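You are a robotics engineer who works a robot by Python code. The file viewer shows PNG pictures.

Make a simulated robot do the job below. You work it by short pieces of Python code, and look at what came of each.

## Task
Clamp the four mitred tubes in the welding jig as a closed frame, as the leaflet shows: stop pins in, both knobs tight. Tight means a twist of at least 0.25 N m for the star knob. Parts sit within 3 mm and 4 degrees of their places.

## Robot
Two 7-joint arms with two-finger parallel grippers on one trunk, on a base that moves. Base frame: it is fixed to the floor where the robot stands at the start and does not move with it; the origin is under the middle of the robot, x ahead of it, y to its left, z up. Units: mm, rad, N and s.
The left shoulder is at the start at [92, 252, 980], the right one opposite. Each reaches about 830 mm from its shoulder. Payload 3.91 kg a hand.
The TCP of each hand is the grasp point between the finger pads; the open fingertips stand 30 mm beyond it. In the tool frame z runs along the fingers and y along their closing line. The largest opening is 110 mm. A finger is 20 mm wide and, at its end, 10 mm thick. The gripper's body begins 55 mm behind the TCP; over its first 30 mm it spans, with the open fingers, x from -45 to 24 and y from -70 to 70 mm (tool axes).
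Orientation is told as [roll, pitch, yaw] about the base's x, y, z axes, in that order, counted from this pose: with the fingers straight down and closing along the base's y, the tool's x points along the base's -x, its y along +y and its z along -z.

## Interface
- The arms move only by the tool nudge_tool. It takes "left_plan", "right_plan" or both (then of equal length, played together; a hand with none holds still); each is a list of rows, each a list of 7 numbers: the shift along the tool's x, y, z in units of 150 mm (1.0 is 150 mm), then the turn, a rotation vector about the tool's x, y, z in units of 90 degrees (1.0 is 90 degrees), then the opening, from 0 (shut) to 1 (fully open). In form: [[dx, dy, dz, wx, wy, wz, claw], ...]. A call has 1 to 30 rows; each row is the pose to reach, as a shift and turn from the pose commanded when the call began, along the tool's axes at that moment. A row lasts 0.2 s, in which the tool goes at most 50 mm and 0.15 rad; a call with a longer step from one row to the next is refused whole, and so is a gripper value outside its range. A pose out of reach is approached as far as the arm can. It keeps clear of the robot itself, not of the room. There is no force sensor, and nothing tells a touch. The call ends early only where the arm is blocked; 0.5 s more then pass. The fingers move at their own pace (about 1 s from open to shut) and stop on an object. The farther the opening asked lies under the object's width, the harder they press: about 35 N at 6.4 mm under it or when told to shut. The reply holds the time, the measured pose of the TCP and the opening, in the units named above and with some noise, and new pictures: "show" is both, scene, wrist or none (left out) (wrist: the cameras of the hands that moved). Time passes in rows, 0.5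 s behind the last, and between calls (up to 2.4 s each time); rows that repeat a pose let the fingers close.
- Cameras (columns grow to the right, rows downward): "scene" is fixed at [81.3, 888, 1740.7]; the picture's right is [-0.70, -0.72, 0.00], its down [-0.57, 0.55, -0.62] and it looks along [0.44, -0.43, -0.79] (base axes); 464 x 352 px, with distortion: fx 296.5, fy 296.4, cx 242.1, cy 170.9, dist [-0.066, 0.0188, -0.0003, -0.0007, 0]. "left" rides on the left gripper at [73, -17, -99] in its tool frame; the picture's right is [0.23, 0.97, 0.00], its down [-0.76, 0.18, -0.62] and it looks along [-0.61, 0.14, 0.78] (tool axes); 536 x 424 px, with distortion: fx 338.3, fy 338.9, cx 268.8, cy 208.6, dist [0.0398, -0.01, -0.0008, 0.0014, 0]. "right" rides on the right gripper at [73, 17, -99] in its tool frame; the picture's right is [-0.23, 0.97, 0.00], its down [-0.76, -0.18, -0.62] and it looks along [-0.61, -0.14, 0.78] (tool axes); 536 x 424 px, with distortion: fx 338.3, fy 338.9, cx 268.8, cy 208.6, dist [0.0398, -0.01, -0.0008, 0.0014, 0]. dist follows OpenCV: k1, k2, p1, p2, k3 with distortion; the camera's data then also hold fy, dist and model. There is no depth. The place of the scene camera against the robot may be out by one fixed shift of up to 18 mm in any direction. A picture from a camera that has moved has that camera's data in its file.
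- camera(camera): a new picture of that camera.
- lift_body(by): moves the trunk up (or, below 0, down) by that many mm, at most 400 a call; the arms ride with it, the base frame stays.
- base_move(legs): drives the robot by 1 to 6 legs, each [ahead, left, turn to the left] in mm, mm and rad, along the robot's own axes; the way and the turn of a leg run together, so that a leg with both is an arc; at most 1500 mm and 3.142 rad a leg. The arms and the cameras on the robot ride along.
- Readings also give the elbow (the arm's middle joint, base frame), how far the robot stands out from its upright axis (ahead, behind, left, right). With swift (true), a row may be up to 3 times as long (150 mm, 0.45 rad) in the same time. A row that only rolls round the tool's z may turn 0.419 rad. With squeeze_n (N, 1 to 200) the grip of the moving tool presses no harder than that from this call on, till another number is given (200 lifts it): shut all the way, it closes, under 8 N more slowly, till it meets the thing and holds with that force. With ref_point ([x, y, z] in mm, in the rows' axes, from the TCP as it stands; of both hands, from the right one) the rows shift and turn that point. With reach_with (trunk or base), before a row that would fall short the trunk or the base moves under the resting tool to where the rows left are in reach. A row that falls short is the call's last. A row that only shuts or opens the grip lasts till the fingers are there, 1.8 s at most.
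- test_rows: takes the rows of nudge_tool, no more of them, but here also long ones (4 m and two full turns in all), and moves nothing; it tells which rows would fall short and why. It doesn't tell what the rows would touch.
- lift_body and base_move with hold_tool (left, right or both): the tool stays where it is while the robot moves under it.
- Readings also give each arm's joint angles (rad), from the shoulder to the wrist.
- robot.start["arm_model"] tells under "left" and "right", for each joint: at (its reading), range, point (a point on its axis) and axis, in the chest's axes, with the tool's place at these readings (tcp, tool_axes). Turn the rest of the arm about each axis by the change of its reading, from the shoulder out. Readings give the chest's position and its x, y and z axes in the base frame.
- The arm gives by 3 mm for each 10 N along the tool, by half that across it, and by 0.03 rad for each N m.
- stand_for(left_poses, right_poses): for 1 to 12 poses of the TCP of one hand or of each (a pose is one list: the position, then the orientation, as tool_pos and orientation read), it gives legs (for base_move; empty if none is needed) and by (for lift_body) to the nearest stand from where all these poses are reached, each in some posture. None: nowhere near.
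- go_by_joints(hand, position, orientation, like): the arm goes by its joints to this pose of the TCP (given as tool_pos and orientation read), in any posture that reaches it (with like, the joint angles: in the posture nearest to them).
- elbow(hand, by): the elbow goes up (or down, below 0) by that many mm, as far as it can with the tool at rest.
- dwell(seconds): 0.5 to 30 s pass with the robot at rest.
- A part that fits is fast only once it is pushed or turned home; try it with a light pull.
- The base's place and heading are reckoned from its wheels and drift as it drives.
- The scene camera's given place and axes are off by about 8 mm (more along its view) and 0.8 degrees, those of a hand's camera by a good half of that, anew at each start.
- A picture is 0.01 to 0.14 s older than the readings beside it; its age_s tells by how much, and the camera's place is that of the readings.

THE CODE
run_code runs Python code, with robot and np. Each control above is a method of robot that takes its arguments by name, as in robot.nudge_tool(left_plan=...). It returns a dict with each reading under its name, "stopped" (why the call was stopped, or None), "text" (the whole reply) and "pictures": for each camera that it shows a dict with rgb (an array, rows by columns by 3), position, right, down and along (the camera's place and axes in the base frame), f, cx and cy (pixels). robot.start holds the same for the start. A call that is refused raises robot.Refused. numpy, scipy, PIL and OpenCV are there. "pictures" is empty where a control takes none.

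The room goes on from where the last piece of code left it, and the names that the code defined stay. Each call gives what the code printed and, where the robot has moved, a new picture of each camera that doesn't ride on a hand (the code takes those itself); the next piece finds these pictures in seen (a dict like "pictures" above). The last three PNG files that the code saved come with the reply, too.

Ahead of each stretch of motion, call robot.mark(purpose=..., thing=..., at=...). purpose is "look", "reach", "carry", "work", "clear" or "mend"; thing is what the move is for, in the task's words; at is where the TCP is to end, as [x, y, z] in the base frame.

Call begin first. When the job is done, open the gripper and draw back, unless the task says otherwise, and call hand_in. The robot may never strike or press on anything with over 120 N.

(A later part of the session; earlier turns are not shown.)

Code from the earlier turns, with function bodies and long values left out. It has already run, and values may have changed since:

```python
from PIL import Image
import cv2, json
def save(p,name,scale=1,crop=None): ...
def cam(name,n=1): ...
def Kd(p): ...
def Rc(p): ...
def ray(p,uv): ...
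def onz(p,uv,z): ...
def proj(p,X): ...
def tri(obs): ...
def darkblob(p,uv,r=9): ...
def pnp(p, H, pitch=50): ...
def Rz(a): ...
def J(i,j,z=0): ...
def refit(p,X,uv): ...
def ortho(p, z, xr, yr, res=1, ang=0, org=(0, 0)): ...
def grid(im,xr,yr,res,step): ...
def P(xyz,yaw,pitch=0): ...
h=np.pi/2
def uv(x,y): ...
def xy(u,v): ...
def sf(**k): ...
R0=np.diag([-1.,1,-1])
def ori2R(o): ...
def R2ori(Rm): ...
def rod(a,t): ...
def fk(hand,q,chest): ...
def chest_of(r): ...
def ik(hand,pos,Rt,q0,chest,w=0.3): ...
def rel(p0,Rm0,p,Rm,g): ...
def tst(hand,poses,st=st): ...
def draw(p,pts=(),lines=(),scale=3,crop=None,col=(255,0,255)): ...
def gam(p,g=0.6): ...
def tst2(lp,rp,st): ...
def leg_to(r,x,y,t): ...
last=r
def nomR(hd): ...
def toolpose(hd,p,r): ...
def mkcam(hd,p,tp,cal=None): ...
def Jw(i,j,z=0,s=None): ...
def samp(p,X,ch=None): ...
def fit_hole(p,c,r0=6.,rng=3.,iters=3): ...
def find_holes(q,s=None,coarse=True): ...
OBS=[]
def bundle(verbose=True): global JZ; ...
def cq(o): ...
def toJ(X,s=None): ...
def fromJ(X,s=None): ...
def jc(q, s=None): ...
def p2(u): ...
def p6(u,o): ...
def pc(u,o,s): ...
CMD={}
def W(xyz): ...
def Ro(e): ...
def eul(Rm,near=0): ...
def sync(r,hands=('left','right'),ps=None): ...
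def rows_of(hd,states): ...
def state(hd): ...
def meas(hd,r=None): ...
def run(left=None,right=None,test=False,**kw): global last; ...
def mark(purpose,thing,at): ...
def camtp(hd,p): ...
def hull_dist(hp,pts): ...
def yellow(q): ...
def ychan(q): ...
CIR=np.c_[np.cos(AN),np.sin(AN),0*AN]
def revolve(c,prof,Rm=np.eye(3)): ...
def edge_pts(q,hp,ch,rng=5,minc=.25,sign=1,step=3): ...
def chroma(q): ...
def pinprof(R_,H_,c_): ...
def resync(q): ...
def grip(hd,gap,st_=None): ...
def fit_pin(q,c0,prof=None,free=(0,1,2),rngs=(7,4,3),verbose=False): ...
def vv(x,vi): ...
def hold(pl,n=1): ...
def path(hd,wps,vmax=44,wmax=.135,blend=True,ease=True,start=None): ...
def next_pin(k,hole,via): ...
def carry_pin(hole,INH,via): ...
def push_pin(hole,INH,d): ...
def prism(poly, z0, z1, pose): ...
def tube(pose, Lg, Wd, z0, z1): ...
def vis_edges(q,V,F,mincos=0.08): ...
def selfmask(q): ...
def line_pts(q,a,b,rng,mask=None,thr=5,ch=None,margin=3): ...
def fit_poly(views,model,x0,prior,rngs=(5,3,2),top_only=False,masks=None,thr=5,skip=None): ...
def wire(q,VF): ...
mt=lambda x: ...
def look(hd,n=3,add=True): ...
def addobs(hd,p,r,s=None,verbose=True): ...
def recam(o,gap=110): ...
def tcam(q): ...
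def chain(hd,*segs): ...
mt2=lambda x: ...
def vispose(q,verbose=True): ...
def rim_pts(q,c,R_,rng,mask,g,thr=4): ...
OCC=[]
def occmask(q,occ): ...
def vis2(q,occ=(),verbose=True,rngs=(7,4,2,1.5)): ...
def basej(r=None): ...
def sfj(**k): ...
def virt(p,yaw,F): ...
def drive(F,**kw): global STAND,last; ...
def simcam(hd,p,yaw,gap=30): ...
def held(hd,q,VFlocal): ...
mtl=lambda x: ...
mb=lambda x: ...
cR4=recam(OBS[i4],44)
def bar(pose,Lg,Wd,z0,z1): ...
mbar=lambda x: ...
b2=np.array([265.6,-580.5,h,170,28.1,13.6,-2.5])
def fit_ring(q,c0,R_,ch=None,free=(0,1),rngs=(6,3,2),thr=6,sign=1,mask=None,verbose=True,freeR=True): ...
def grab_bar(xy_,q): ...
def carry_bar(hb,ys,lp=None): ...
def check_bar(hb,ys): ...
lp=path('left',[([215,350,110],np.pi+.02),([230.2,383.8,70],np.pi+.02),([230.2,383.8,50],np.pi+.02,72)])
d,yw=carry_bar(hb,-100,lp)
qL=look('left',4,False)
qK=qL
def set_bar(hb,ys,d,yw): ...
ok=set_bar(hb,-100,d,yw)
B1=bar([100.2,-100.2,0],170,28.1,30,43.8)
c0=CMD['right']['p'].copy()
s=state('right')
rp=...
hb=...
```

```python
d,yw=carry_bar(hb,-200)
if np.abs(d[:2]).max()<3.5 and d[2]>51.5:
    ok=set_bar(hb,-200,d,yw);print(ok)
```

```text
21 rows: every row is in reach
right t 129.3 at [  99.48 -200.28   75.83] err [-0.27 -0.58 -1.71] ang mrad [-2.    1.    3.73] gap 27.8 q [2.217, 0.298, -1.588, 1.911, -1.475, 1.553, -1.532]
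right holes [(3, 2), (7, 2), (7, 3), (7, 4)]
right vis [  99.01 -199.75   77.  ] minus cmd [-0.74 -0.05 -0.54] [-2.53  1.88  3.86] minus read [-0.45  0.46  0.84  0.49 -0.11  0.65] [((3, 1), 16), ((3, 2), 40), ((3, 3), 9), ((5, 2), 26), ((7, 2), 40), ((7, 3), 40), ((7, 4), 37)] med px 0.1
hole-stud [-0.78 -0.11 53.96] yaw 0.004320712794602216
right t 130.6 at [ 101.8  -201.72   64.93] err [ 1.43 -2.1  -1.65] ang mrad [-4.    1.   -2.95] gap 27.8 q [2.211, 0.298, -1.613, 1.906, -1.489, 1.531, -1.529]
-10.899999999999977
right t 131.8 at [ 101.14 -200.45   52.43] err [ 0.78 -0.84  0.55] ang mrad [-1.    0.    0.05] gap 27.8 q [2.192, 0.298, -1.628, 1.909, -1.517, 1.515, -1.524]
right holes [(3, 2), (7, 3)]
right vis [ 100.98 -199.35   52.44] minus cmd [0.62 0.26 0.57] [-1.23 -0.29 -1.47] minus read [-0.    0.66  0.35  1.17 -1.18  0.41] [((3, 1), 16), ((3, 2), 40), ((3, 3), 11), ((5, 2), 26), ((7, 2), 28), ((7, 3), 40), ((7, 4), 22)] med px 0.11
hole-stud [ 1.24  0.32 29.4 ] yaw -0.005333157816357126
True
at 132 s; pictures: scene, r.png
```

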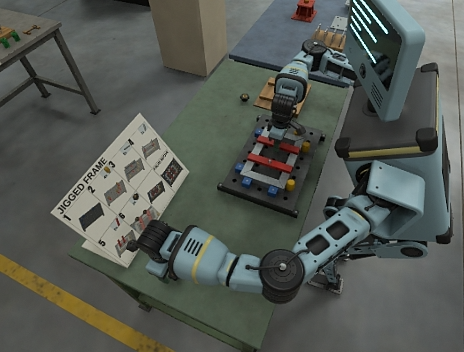

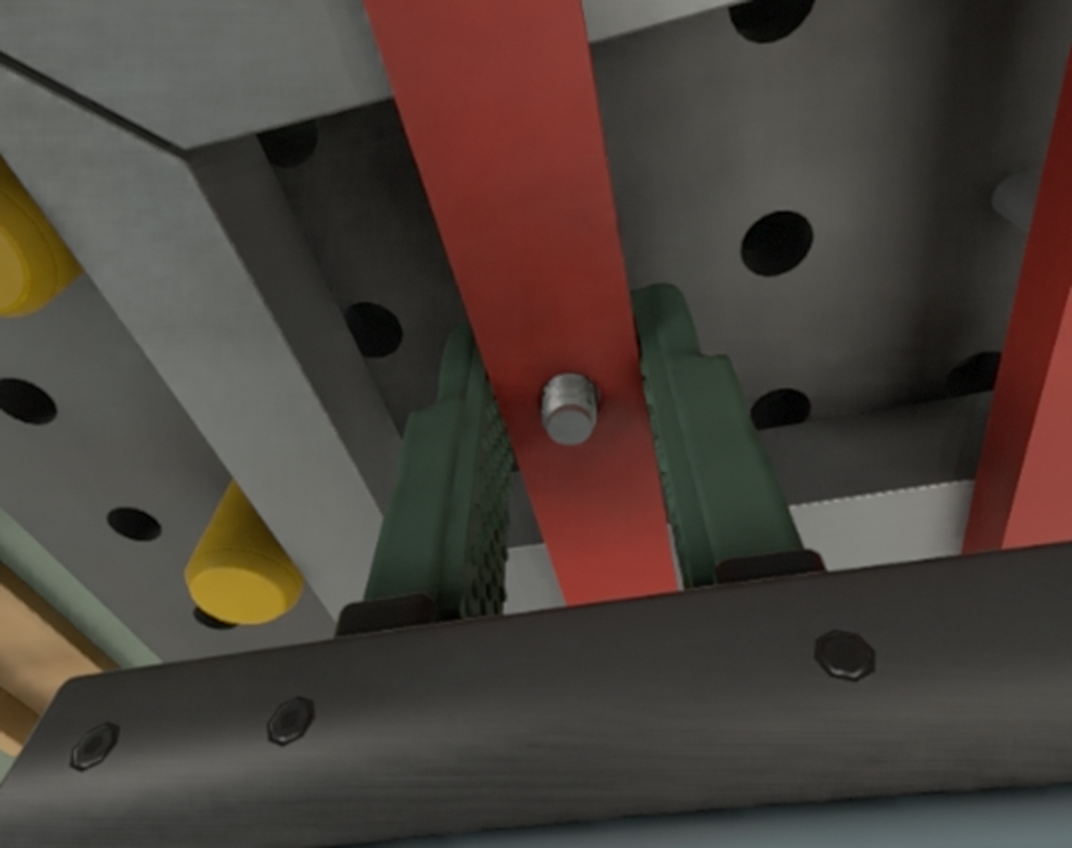

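```python
B2=bar([100.8,-199.8,0],170,28.1,30,43.8);OCC.append(B2)
def brass(q): a=q['f32'];return a[...,0]-a[...,2]
cL2=recam(OBS[2])
r1=fit_ring(qK,[230,383.5,-11],11,ch=brass(qK),sign=-1,rngs=(8,4,2))
r2=fit_ring(cL2,[230,383.5,-11],11,ch=brass(cL2),sign=-1,rngs=(3,2))
print(tri([(qK,proj(qK,r1[:3])[0]),(cL2,proj(cL2,r2[:3])[0])]))
TH=np.linspace(0,2*np.pi,120,endpoint=False)
def star(c,phi,R1,A1,z): rr=R1+A1*np.cos(6*(TH-phi));return np.c_[c[0]+rr*np.cos(TH),c[1]+rr*np.sin(TH),np.full(120,z)]
def closed(a): return np.r_[a,a[:1]]
xr=(r1[0]-30,r1[0]+30);yr=(r1[1]-30,r1[1]+30)
a=grid(ortho(gam(qK,.6),-12,xr,yr,.1),xr,yr,.1,10)
kA=np.array([360.9,-480.9])
b=draw(gam(cR4,.6),lines=[closed(star(kA,.35,20,2,z)) for z in(-12.5,-26)]+[closed(CIR*10+[*kA,-40])],scale=10,crop=(45,240,115,300))
Image.fromarray(np.hstack([a[:600,:600],b])).save('k.png')
```

```text
ring [230.22 383.87 -11.    10.76] med 0.05 60
ring [230.76 382.58 -11.    11.9 ] med 0.01 17
(array([230.6 , 383.43, -11.28]), [array([ 1. , -0.7]), array([ 0.5, -0.1])])
at 132 s; pictures: k.png
```

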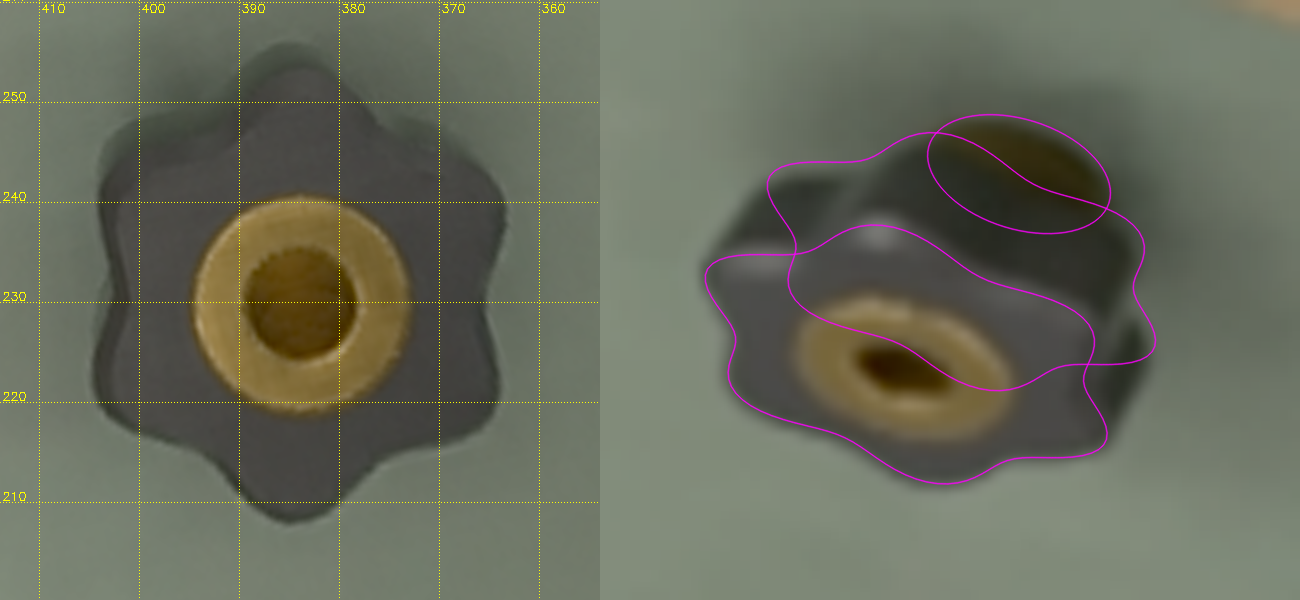

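```python
c0=CMD['right']['p'].copy()
s=state('right');s[2]-=.3
rp=grip('right',49,s)
rp+=path('right',[([c0[0],c0[1],88],0),([115,-225,110],0.03,56)],start=rp[-1],vmax=22)
off=qK['tj'][0]-CMD['left']['p'];print(off)
lp=[state('left')]+path('left',[([r1[0]-off[0],r1[1]-off[1],-3.5],np.pi-.005)],vmax=16)
mark('reach','star knob',[r1[0],r1[1],-3])
run(lp,rp)
if abs(meas('left')[0][2]+3)<3:
    run(grip('left',28))
    qL=look('left',4,False);tL=tcam(qL);print(qL['tj'][0])
    kh=fit_ring(tL,[0,0,-11-qL['tj'][0][2]],10.76,ch=brass(tL),sign=-1,rngs=(8,4,2))
    kh2=fit_ring(tL,kh[:3],10.76,ch=brass(tL),sign=-1,rngs=(3,2),free=(0,1,2),freeR=False)
    Image.fromarray(draw(gam(tL,.6),lines=[CIR*kh[3]+kh[:3],closed(star(kh,0,20.2,2.2,kh[2]-1.5))],scale=5,crop=(170,90,400,280))).save('l.png')
```

```text
[ 0.2  -0.3   0.02]
left t 133.9 at [230.18 382.41  -1.57] err [ 0.16 -1.76  1.93] ang mrad [ 1.    0.   -0.68] gap 72.2 q [2.1, 1.127, -1.703, 1.138, -1.515, 1.431, -0.002]
right t 133.9 at [ 117.46 -225.24  109.03] err [ 2.46 -0.24 -0.97] ang mrad [ 2.   -1.   -0.27] gap 55.9 q [2.285, 0.372, -1.557, 1.897, -1.405, 1.59, -1.637]
left t 134.7 at [230.18 382.41  -1.47] err [ 0.16 -1.76  2.03] ang mrad [ 1.    0.   -0.68] gap 44.5 q [2.101, 1.127, -1.703, 1.138, -1.515, 1.431, -0.002]
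[230.28 382.28  -3.19]
ring [-1.37 -0.01 -7.81 10.87] med 0.06 60
ring [-2.09 -0.2  -6.71 10.76] med 0.06 60
at 135 s; pictures: scene, l.png
```

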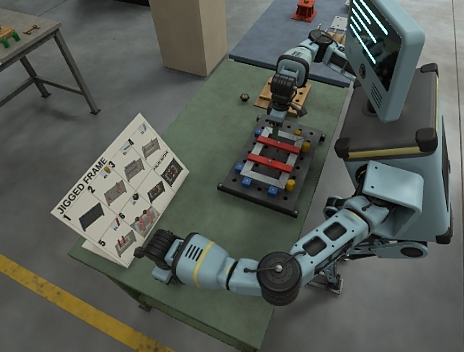

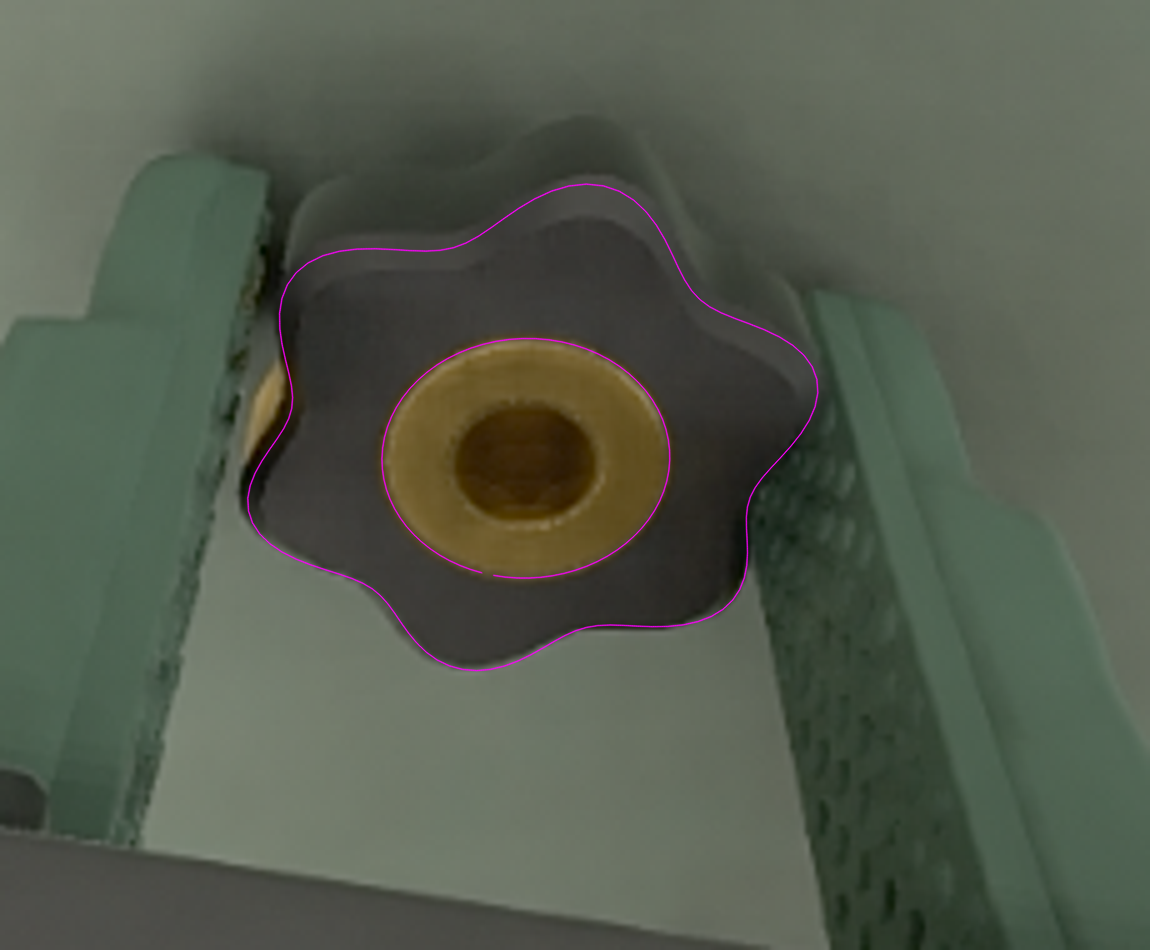

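```python
KH=np.array([-1.6,-.1,-7.4]);KB=-36.8
Y0=np.radians(262)
cl=CMD['left']['p'];tg=np.array([100,-100,0])-Rz(Y0)@(KH*[1,1,0])
lp=chain('left',([(cl+[0,0,25],None),([205,280,90],3.45),([115,-30,122],4.4),(tg+[0,0,108],Y0)],{}),([(tg+[0,0,55-KB],Y0)],dict(vmax=12)))
rp=path('right',[([330,-450,100],.3),([360.9,-480.9,70],.35),([360.9,-480.9,48],.35,72)],vmax=36)
lp2=lp+path('left',[(None,Y0-2.8),(None,Y0-5.5)],start=lp[-1],wmax=.4)
run(lp2,rp,test=True)
if run(lp,rp,test=True):
    mark('carry','star knob',tg+[0,0,50-KB]);run(lp,rp)
    qL=look('left',4);qR=look('right',4,False)
    def knobVF(c): return prism([(24*np.cos(a),24*np.sin(a)) for a in np.linspace(0,2*np.pi,12,endpoint=False)],c[2]-16,c[2],[c[0],c[1],0])
    vL=vis2(qL,[held('left',qL,knobVF(KH))]);tL=tcam(qL)
    kh=fit_ring(tL,KH,10.8,ch=brass(tL),sign=-1,rngs=(5,3,2))
    d=vL['tj'][0]+vL['tj'][1]@R0@[kh[0],kh[1],KB]-[100,-100,0];print('knob-stud',d)
    save(gam(vL,.6),'l.png',2);save(gam(qR,.6),'r.png',2)
```

```text
37 rows: right hand would fall short: row 9, 10, 11, 12, 13, 14, 15, 16, 17, 18, 19, 20, 21, 22, 23, 24, 25, 26, 27, 28, 29, 30 (row 9: joint 7 at its end (1 is at the shoulder); short by 10.0 mm and 0.017 rad; another posture of the arm reaches the last pose; with reach_with the robot looks for a place from which the rows are in reach)
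20 rows: right hand would fall short: row 11, 12, 13, 14, 15, 16, 17, 18, 19, 20 (row 11: joint 7 at its end (1 is at the shoulder); short by 10.0 mm and 0.017 rad; another posture of the arm reaches the last pose; with reach_with the robot looks for a place from which the rows are in reach)
at 135 s; pictures: scene
```

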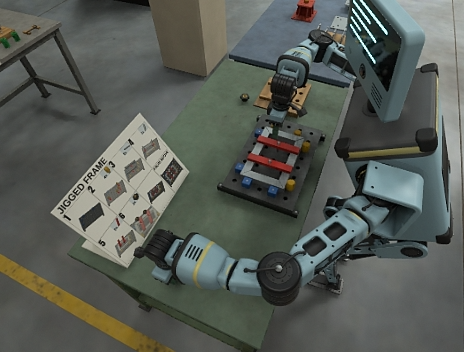

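```python
rp=path('right',[([330,-450,100],-.6),([360.9,-480.9,70],-.7),([360.9,-480.9,48],-.7,72)],vmax=36)
run(lp2,rp,test=True)
if run(lp,rp,test=True):
    mark('carry','star knob',tg+[0,0,50-KB]);run(lp,rp)
    qL=look('left',4);qR=look('right',4,False)
    def knobVF(c): return prism([(24*np.cos(a),24*np.sin(a)) for a in np.linspace(0,2*np.pi,12,endpoint=False)],c[2]-16,c[2],[c[0],c[1],0])
    vL=vis2(qL,[held('left',qL,knobVF(KH))]);tL=tcam(qL)
    kh=fit_ring(tL,KH,10.8,ch=brass(tL),sign=-1,rngs=(5,3,2))
    d=vL['tj'][0]+vL['tj'][1]@R0@[kh[0],kh[1],KB]-[100,-100,0];print('knob-stud',d)
    save(gam(vL,.6),'l.png',2);save(gam(qR,.6),'r.png',2)
```

```text
37 rows: every row is in reach
20 rows: every row is in reach
left t 139.0 at [  99.09 -101.44   92.83] err [-0.78  0.15  1.03] ang mrad [0.   2.   2.15] gap 44.5 q [2.34, 0.51, -1.669, 2.047, -1.395, 1.494, 2.951]
right t 139.0 at [ 362.39 -483.27   47.83] err [ 1.49 -2.37 -0.17] ang mrad [ 1.    4.   -2.27] gap 72.6 q [2.142, 0.485, -1.625, 0.859, -1.522, 1.552, -2.063]
left holes []
left vis [ 100.01 -101.31   92.17] minus cmd [0.14 0.29 0.37] [0.24 2.74 1.63] minus read [ 0.49  0.52  0.72  1.3  -0.09 -1.33] [((1, 2), 15), ((1, 3), 12), ((2, 0), 12), ((2, 1), 10), ((2, 3), 9), ((3, 0), 19), ((3, 4), 12), ((4, 3), 12)] med px 0.21
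ring [-1.66 -0.22 -7.4  10.61] med 0.11 60
knob-stud [ 0.04  0.46 55.38]
at 139 s; pictures: scene, l.png, r.png
```

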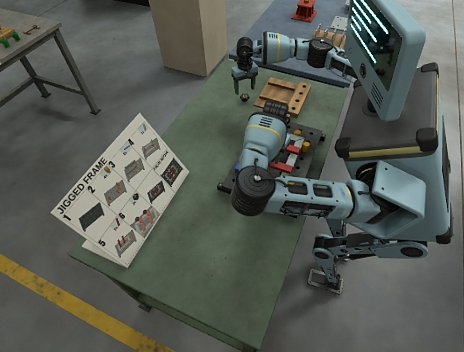

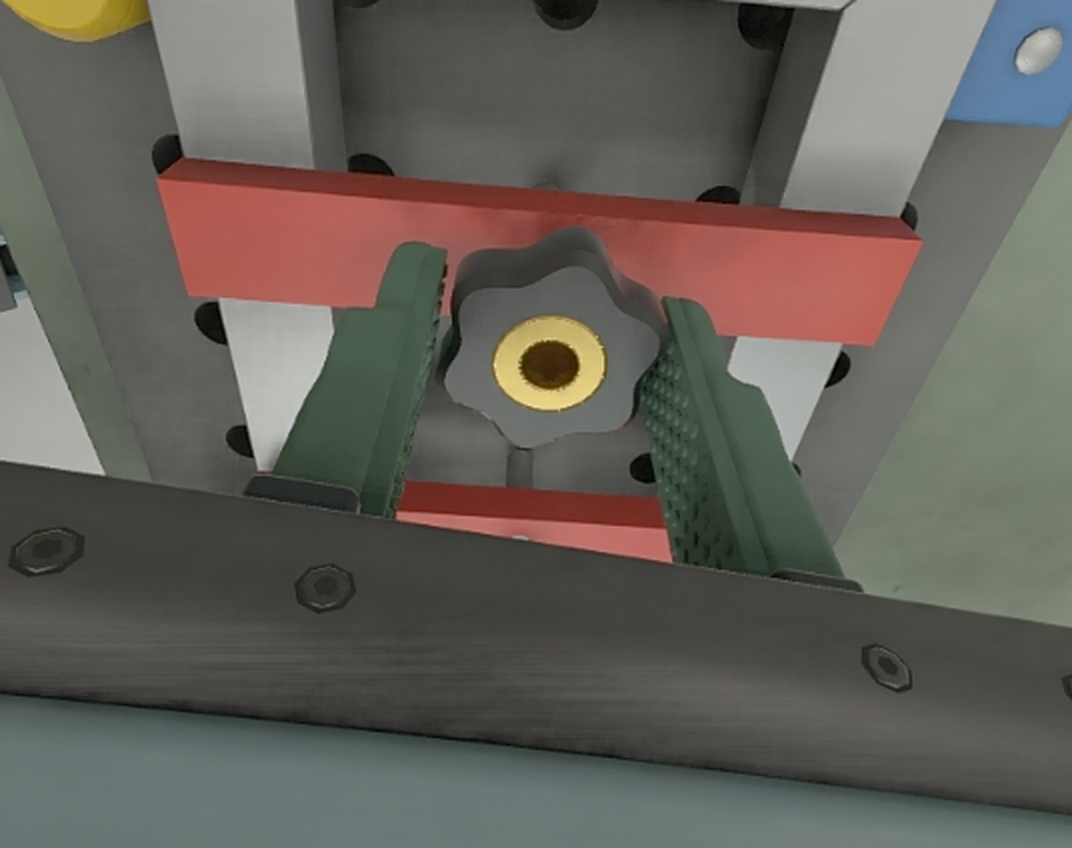

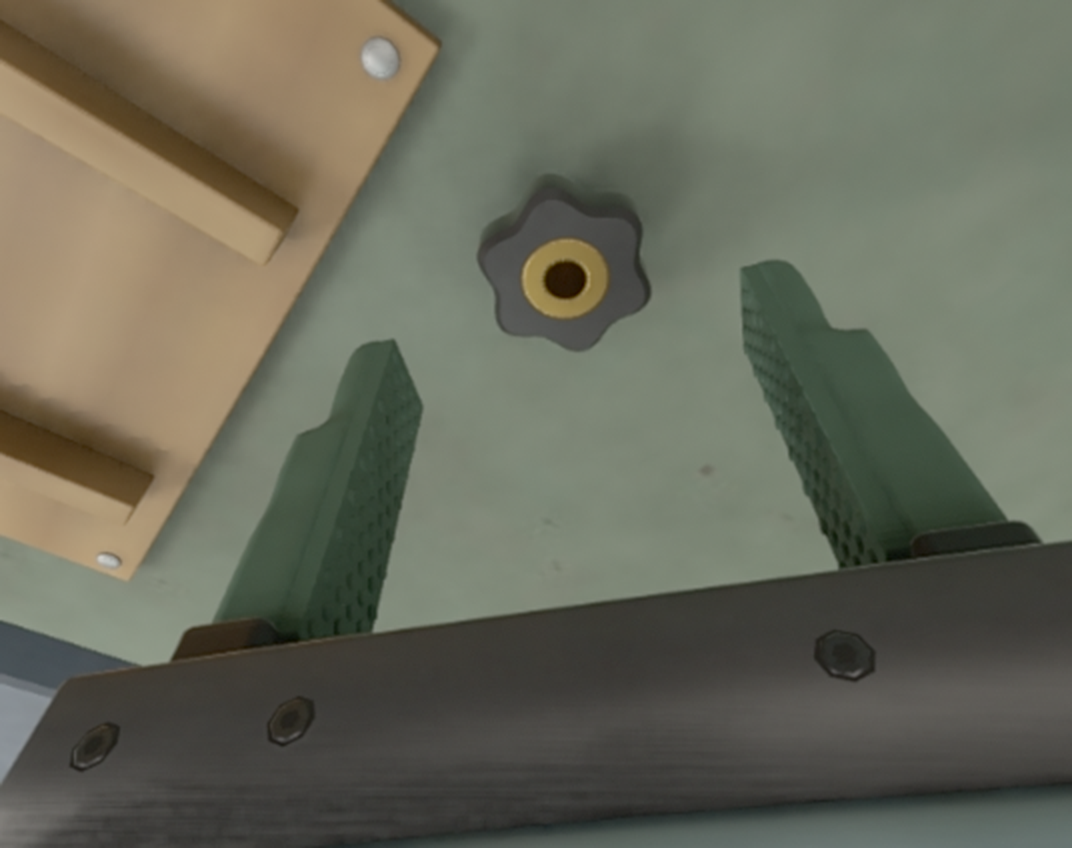

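```python
qKA=qR
c0=CMD['left']['p'].copy()
mark('work','star knob',[100,-100,84])
run(path('left',[(c0+[0,-.35,-3],Y0),(c0+[0,-.35,-9.5],Y0)],vmax=5))
def knob_state(hd,ys,n=4,show=True,KHg=None,tag=''):
    q=look(hd,n,False);t=tcam(q);KHg=KH if KHg is None else KHg
    v=vis2(q,[held(hd,q,knobVF(KHg))],verbose=False);p,Rm=v['tj']
    # top ring assumed on the stud's axis: solve its height and sideways error
    top=p+Rm@R0@KHg
    k=fit_ring(v,top,10.8,ch=brass(v),sign=-1,rngs=(7,4,2),verbose=False)
    o=v['position'];dd=k[:3]-o;tt=np.dot(np.array([100,ys])-o[:2],dd[:2])/np.dot(dd[:2],dd[:2]);X=o+tt*dd
    kin=(Rm@R0).T@(X-p)
    print(tag,'tcp',p,'minus cmd',p-CMD[hd]['p'],'read-cmd',q['tj'][0]-CMD[hd]['p'],'yaw lag mrad',round((eul(q['tp'][1],CMD[hd]['e'][2])[2]-CMD[hd]['e'][2])*1000,1),'| top on axis',X,'R',round(k[3]*tt,2),'in hand',kin,'gap',last[hd+'_finger_gap'])
    if show: save(gam(v,.6),hd[0]+'.png',2)
    return v,X,kin
v,X,kin=knob_state('left',-100)
```

```text
left t 140.4 at [ 100.39 -102.22   87.43] err [ 0.52 -0.27  5.13] ang mrad [1.   2.   2.15] gap 44.5 q [2.33, 0.511, -1.676, 2.049, -1.41, 1.487, 2.953]
 tcp [ 100.   -101.05   86.36] minus cmd [0.12 0.9  4.06] read-cmd [-0.05  0.35  4.41] yaw lag mrad 2.7 | top on axis [100.12 -99.98  77.96] R 10.69 in hand [-1.06 -0.03 -8.4 ] gap 44.5
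at 140 s; pictures: scene, l.png
```

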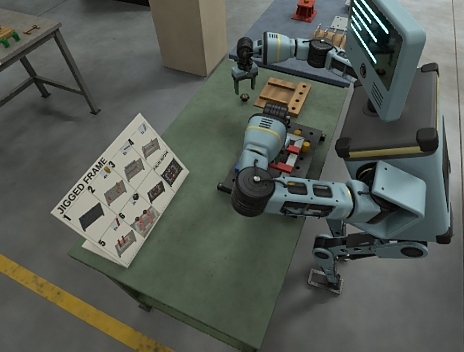

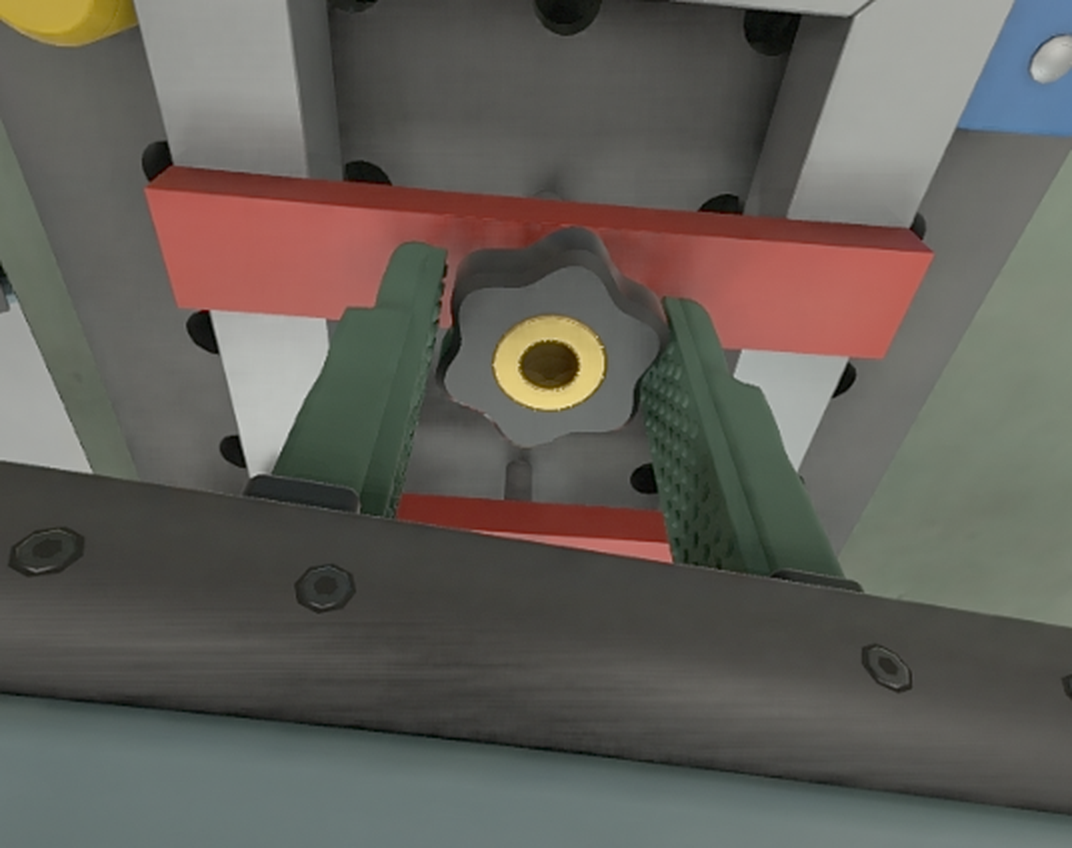

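```python
def twist(hd,dyaw,ecc=(0,0),step=.36,**kw):
    global last
    T=abs(dyaw)/step;n=1
    while True:
        k=np.arange(n);w=np.minimum(1,np.minimum((k+1)*.5,np.array([.3,.7,1])[np.minimum(n-1-k,2)]))
        if w.sum()>=T:break
        n+=1
    a=np.cumsum(w)/w.sum()*dyaw;c=CMD[hd]
    rows=[[0,0,0,0,0,float(-x/(np.pi/2)),float(c['g'])] for x in a]
    e=np.array([ecc[0],ecc[1],0.])
    if np.abs(e).max()>0: kw['ref_point']=[float(-e[0]),float(e[1]),0.]
    r=robot.nudge_tool(**{hd+'_plan':rows},**kw);t0=last['clock'];last=r
    c['p']=c['p']+Rz(c['e'][2])@e-Rz(c['e'][2]+dyaw)@e;c['e']=c['e']+[0,0,dyaw]
    p,e_=meas(hd);print(hd,'rows',n,'dt',round(r['clock']-t0,1),'stopped',r['stopped'],'err',p-c['p'],'ang',(e_-c['e'])*1000,'gap',r[hd+'_finger_gap'],'q7',r[hd+'_joint angles'][6])
    return r
r=twist('left',-np.radians(315),(-1.3,-.1),step=.3)
print(r['text'])
v,X,kin=knob_state('left',-100)
```

```text
left rows 20 dt 4.3 stopped None err [-0.53 -0.33  3.63] ang [1.   3.   3.75] gap 44.5 q7 -2.527
clock: 144.7
left_tool_pos: [513.7, 356.5, 923.9]
left_orientation: [0.001, 0.003, -0.514]
left_finger_gap: 44.5
left_joint angles: [2.149, 0.511, -1.496, 2.046, -1.504, 1.642, -2.527]
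left_elbow: [355.0, 620.6, 1089.4]
right_tool_pos: [904.0, 110.8, 886.1]
right_orientation: [0.001, 0.004, -0.295]
right_finger_gap: 72.6
right_joint angles: [2.133, 0.483, -1.627, 0.855, -1.524, 1.546, -2.065]
right_elbow: [666.6, -84.0, 1082.3]
left joints allow a turn about the tool's z of: [0.349, -5.585]
trunk travel left (down, up): [-341.0, 174.0]
robot x, y, heading: [161.8, 112.4, 0.412]
stands out: [734.0, 308.0, 451.0, 444.0]
chest position: [215.3, 135.7, 1088.3]
chest axes: [[0.7844, 0.341, -0.5181], [-0.3989, 0.917, -0.0004], [0.475, 0.207, 0.8553]]
 tcp [ 100.76 -100.72   85.22] minus cmd [-0.06  0.9   2.92] read-cmd [-0.34  0.1   2.6 ] yaw lag mrad 3.9 | top on axis [100.08 -99.89  76.83] R 10.91 in hand [-1.06 -0.03 -8.39] gap 44.5
at 145 s; pictures: scene, l.png
```

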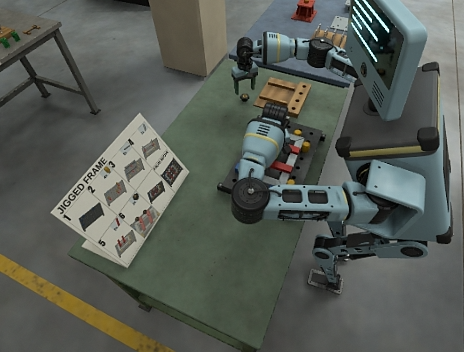

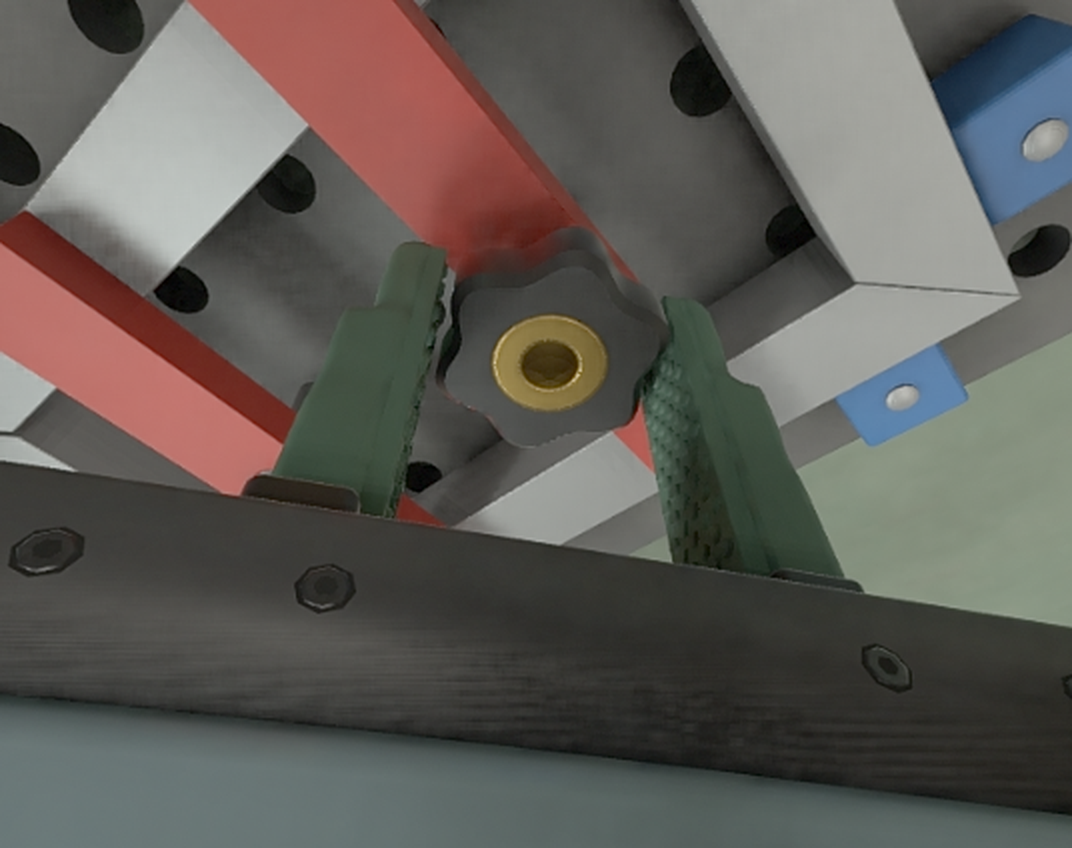

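```python
c0=CMD['left']['p'].copy();z0=meas('left')[0][2]
s=state('left');s[2]+=3;s2=s.copy();s2[2]+=2.8
run([s,s2]);dz=meas('left')[0][2]-z0;print('rise under pull',dz)
v,X,kin=knob_state('left',-100,tag='pull')
```

```text
left t 145.2 at [ 100.33 -101.87   85.93] err [-0.49 -0.24 -2.17] ang mrad [1.   1.   1.75] gap 44.5 q [2.15, 0.511, -1.494, 2.047, -1.503, 1.642, -2.527]
rise under pull 0.0
pull tcp [ 100.7  -100.66   85.23] minus cmd [-0.12  0.96 -2.87] read-cmd [-0.33  0.11 -3.18] yaw lag mrad 2.6 | top on axis [100.1  -99.88  76.71] R 10.92 in hand [-0.98 -0.01 -8.52] gap 44.5
at 145 s; pictures: scene, l.png
```

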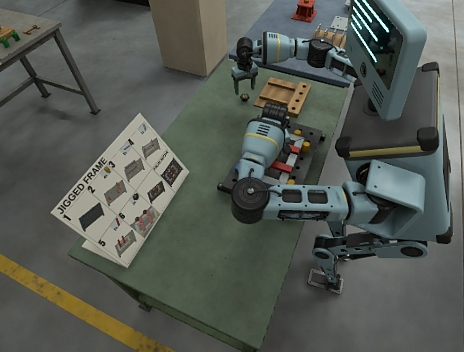

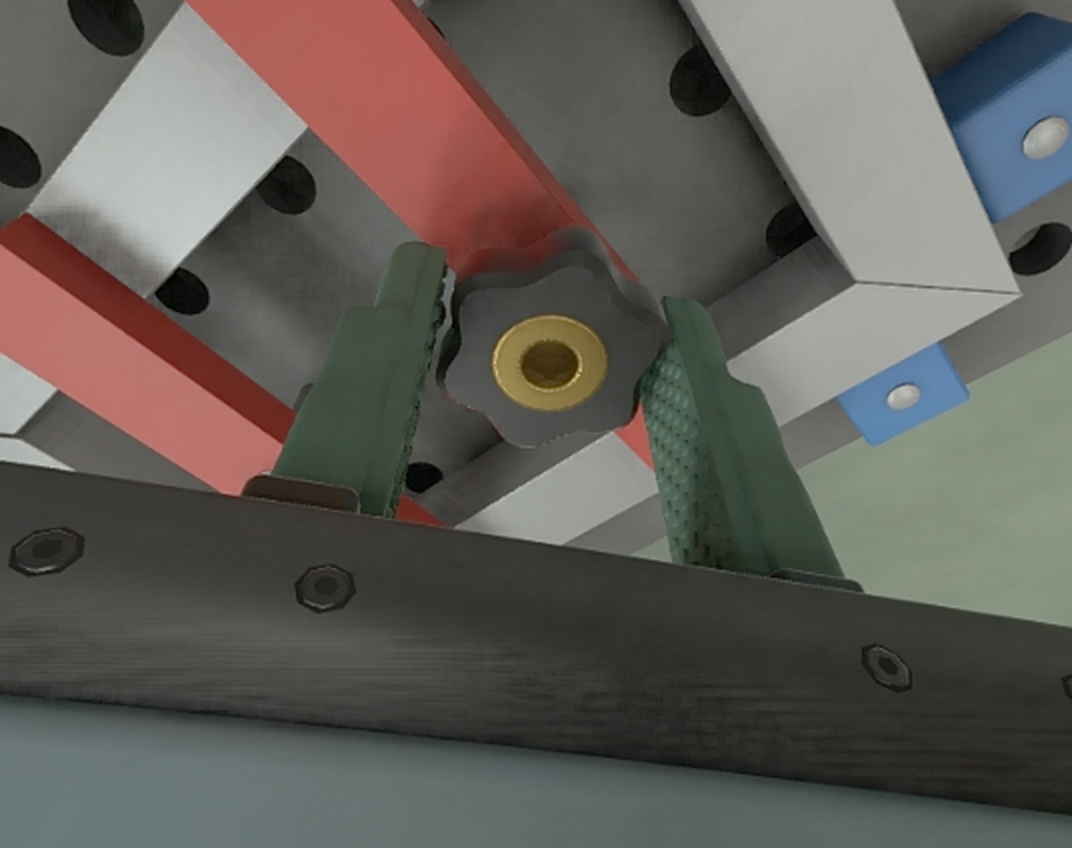

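```python
def regrip(hd,p,dyaw,sq,gap=58):
    s=state(hd);s[:3]=p;s0=s.copy();s=s.copy();s[6]=gap/110
    pl=([s0] if np.abs(s0[:3]-CMD[hd]['p']).max()>1.2 else [])+[s]
    T=abs(dyaw)/.41;n=int(np.ceil(T+.8));w=np.ones(n);w[0]=.6;w[-1]=.6
    for a in np.cumsum(w)/w.sum()*dyaw:
        t=s.copy();t[5]+=a;pl.append(t)
    t=pl[-1].copy();t[6]=0;pl.append(t)
    return run(**{hd:pl},squeeze_n=sq)
mark('work','star knob',[100,-100,84])
regrip('left',[100.1,-100.9,84.3],np.radians(300),18)
v,X,kin=knob_state('left',-100,tag='regrip',KHg=np.array([0,0,-7.8]))
if last['left_finger_gap']>42 and np.abs(kin[:2]).max()<2:
    twist('left',-np.radians(300))
    v,X,kin=knob_state('left',-100,tag='stroke2',KHg=kin)
```

```text
left t 150.0 at [  99.96 -100.19   85.63] err [-0.14  0.71  1.33] ang mrad [ 0.   -1.   -3.05] gap 44.9 q [2.321, 0.517, -1.677, 2.053, -1.417, 1.485, 2.684]
regrip tcp [100.06 -99.7   84.35] minus cmd [-0.04  1.2   0.05] read-cmd [-0.35  0.63  0.15] yaw lag mrad -1.8 | top on axis [ 99.89 -99.98  76.82] R 10.7 in hand [ 0.32 -0.04 -7.52] gap 44.9
left rows 17 dt 3.9 stopped None err [-0.85 -0.94  0.13] ang [ 4.    1.   -0.25] gap 44.9 q7 -2.531
stroke2 tcp [ 99.87 -99.58  83.21] minus cmd [-0.23  1.32 -1.09] read-cmd [-0.99 -0.19 -0.61] yaw lag mrad 0.1 | top on axis [100.07 -99.91  75.54] R 10.92 in hand [ 0.38 -0.03 -7.66] gap 44.9
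at 154 s; pictures: scene, l.png
```

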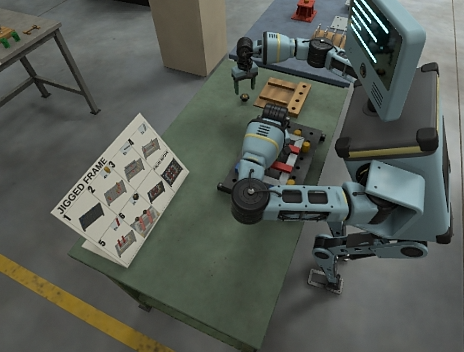

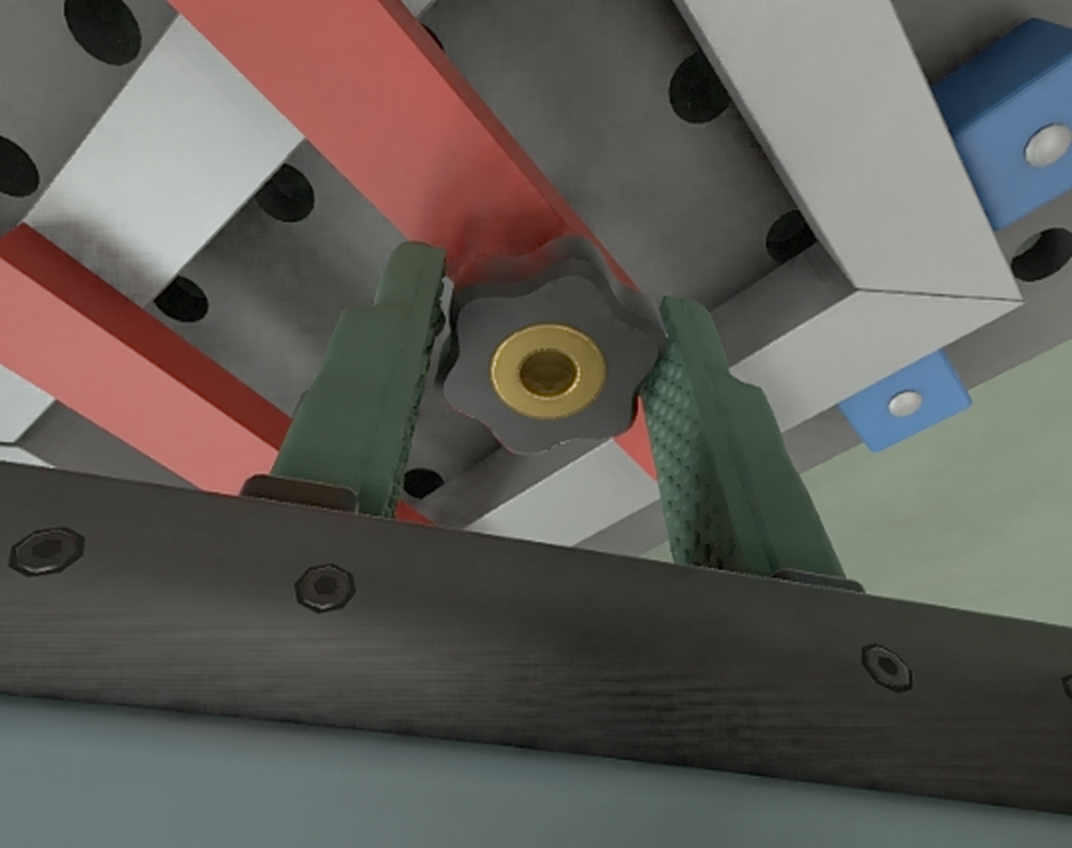

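```python
def lobe_phase(v,X):
    a=np.log(v['f32']+8);g=np.sqrt(sum(cv2.Sobel(a[...,k],cv2.CV_64F,1,0)**2+cv2.Sobel(a[...,k],cv2.CV_64F,0,1)**2 for k in range(3)));g=np.minimum(g,1.2)
    best=[]
    for ph in np.radians(np.arange(0,60,.5)):
        best.append(max(samp(v,star(X,ph,R1,2.1,X[2]-1.5),g).mean() for R1 in(19.9,20.3,20.7)))
    k=int(np.argmax(best));return k*.5,round((k*.5-np.degrees(v['e'][2])+30)%60-30,1)
print('phase jig / in hand',lobe_phase(v,X))
def stroke(hd,p,ys,back,fwd,sq=18,tag=''):
    regrip(hd,p,np.radians(back),sq)
    v,X,kin=knob_state(hd,ys,tag='regrip',KHg=np.array([0,0,-7.8]));print('phase',lobe_phase(v,X))
    if last[hd+'_finger_gap']>42 and np.abs(kin[:2]).max()<2:
        twist(hd,-np.radians(fwd))
        v,X,kin=knob_state(hd,ys,tag=tag,KHg=kin);print('phase',lobe_phase(v,X))
    return v,X,kin
v,X,kin=stroke('left',[100.1,-101.1,83.0],-100,300,300,tag='stroke3')
```

```text
phase jig / in hand (4.5, np.float64(-2.5))
left t 158.6 at [  99.63 -100.7    84.93] err [-0.47  0.4   1.93] ang mrad [-2.    2.   -2.05] gap 44.9 q [2.309, 0.515, -1.67, 2.051, -1.424, 1.491, 2.69]
regrip tcp [100.24 -99.88  84.11] minus cmd [0.14 1.22 1.11] read-cmd [-0.78  0.89  0.67] yaw lag mrad -1.1 | top on axis [ 100.1  -100.01   75.59] R 10.71 in hand [ 0.18 -0.05 -8.52] gap 44.9
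phase (5.0, np.float64(-1.9))
left rows 17 dt 3.8 stopped None err [-0.75  0.75  0.13] ang [ 0.    1.   -0.25] gap 44.9 q7 -2.531
stroke3 tcp [ 99.94 -99.7   82.85] minus cmd [-0.16  1.4  -0.15] read-cmd [-0.63  1.   -0.86] yaw lag mrad 0.1 | top on axis [100.08 -99.89  74.21] R 10.92 in hand [ 0.24  0.   -8.64] gap 44.9
phase (5.0, np.float64(-2.2))
at 162 s; pictures: scene, l.png
```

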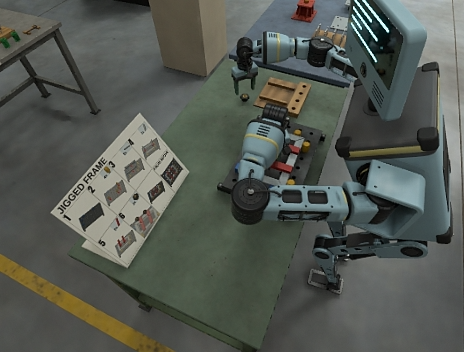

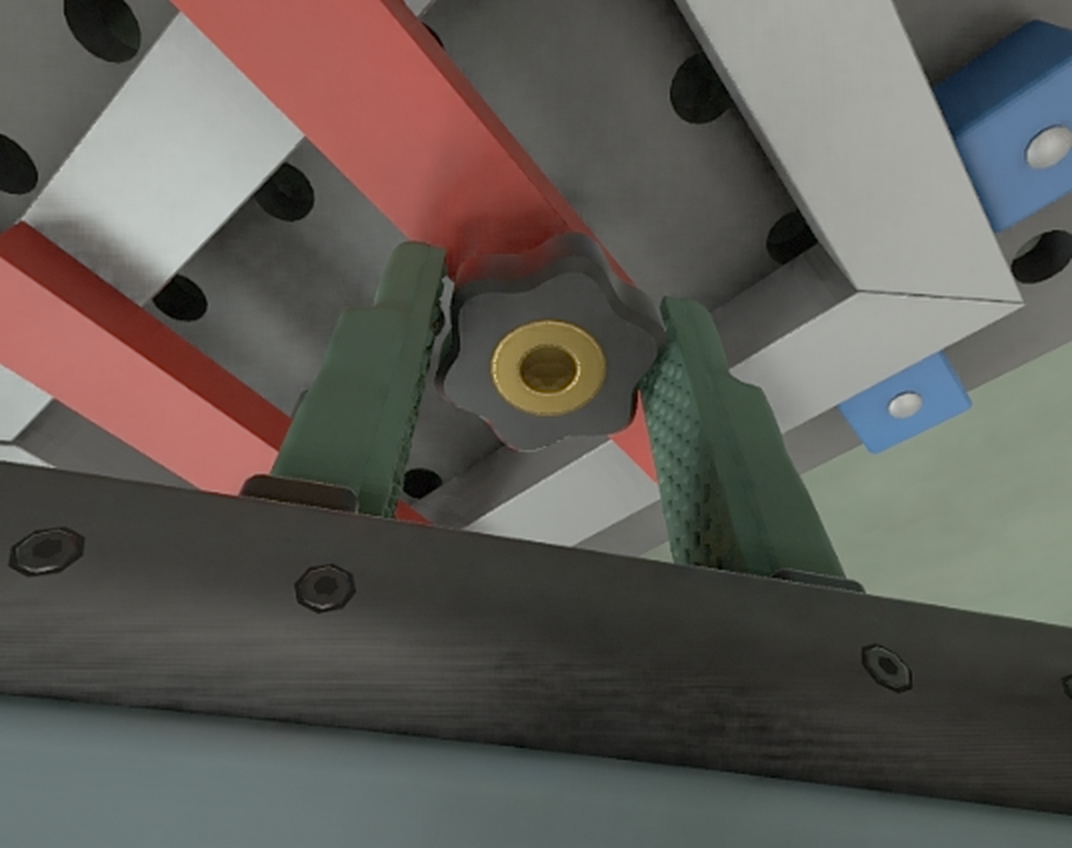

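```python
def lag(hd): return (meas(hd)[1][2]-CMD[hd]['e'][2])*1000
regrip('left',[100.1,-101.2,81.6],np.radians(300),18)
v,X,kin=knob_state('left',-100,tag='regrip',KHg=np.array([0,0,-8.]));print('phase',lobe_phase(v,X))
for k in range(2):
    twist('left',-np.radians(150))
    v,X,kin=knob_state('left',-100,tag='stroke4',KHg=kin);print('phase',lobe_phase(v,X))
    if lag('left')>9: break
```

```text
left t 167.0 at [  99.57 -100.34   82.33] err [-0.53  0.86  0.73] ang mrad [ 0.   -1.    0.95] gap 44.9 q [2.3, 0.515, -1.667, 2.053, -1.431, 1.494, 2.691]
regrip tcp [100.03 -99.97  81.74] minus cmd [-0.07  1.23  0.14] read-cmd [-0.73  1.48  0.06] yaw lag mrad 2.0 | top on axis [ 99.94 -99.99  74.35] R 10.7 in hand [ 0.06 -0.05 -7.39] gap 44.9
phase (4.5, np.float64(-2.6))
left rows 9 dt 2.2 stopped None err [-1.17  1.14 -0.57] ang [ 1.   -3.    0.76] gap 44.9 q7 0.082
stroke4 tcp [ 100.14 -100.1    81.13] minus cmd [ 0.04  1.1  -0.47] read-cmd [-0.98  0.9  -0.88] yaw lag mrad 1.1 | top on axis [100.08 -99.97  73.67] R 10.93 in hand [ 0.12  0.03 -7.46] gap 44.9
phase (34.5, np.float64(-3.2))
left rows 9 dt 2.1 stopped None err [-0.03  0.75 -0.37] ang [1.   0.   6.75] gap 44.9 q7 -2.529
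stroke4 tcp [100.01 -99.78  80.56] minus cmd [-0.09  1.42 -1.04] read-cmd [-0.04  0.57 -1.38] yaw lag mrad 5.8 | top on axis [100.06 -99.92  73.05] R 10.91 in hand [ 0.14 -0.04 -7.51] gap 44.9
phase (4.5, np.float64(-3.0))
at 171 s; pictures: scene, l.png
```

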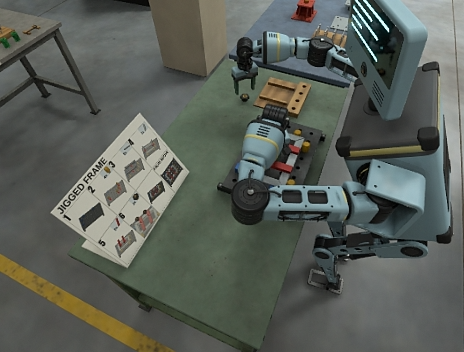

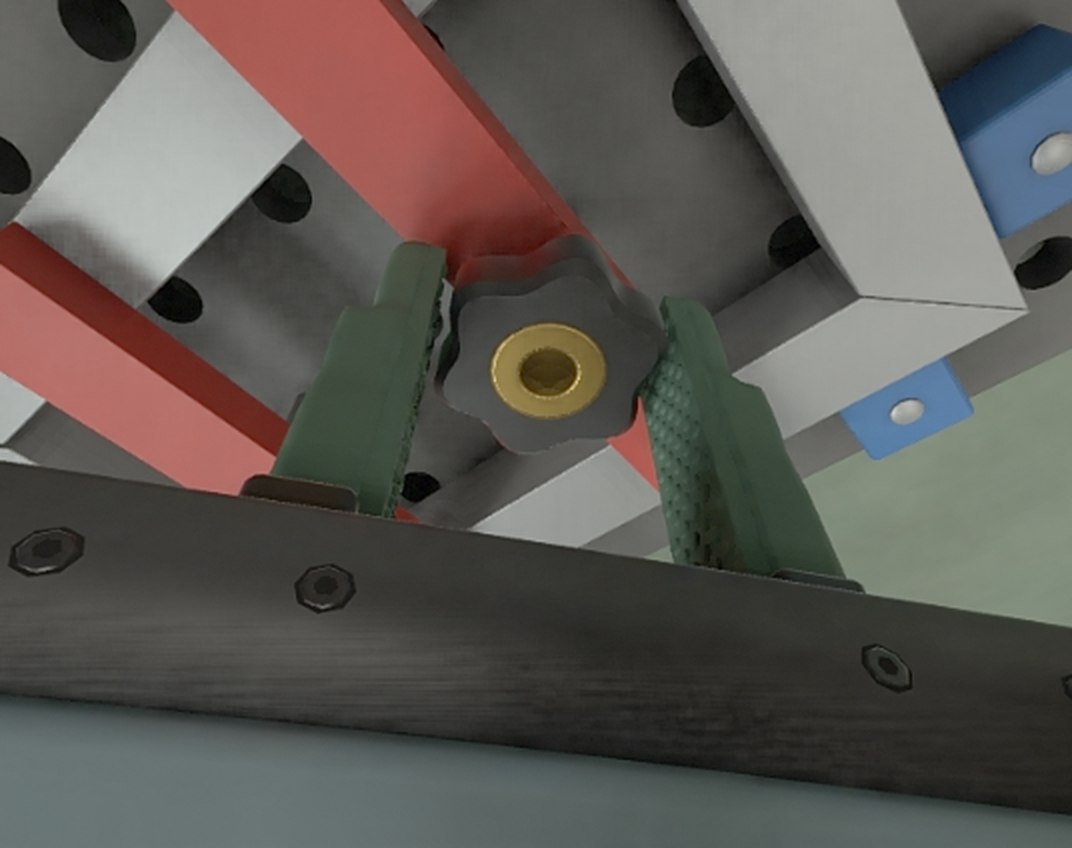

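```python
twist('left',-np.radians(17),step=.15)
v,X,kin=knob_state('left',-100,tag='+17',KHg=kin);print('phase',lobe_phase(v,X),'vis lag',(v['e'][2]-CMD['left']['e'][2])*1000)
```

```text
left rows 4 dt 1.1 stopped None err [-0.07  0.66 -0.37] ang [ 0.    0.   -4.54] gap 44.9 q7 -2.833
+17 tcp [ 99.89 -99.92  80.48] minus cmd [-0.21  1.28 -1.12] read-cmd [-0.58  1.31 -1.26] yaw lag mrad -4.2 | top on axis [  99.93 -100.05   72.95] R 10.83 in hand [ 0.14 -0.03 -7.53] gap 44.9
phase (47.0, np.float64(-3.4)) vis lag 6.579193375777059
at 172 s; pictures: scene, l.png
```

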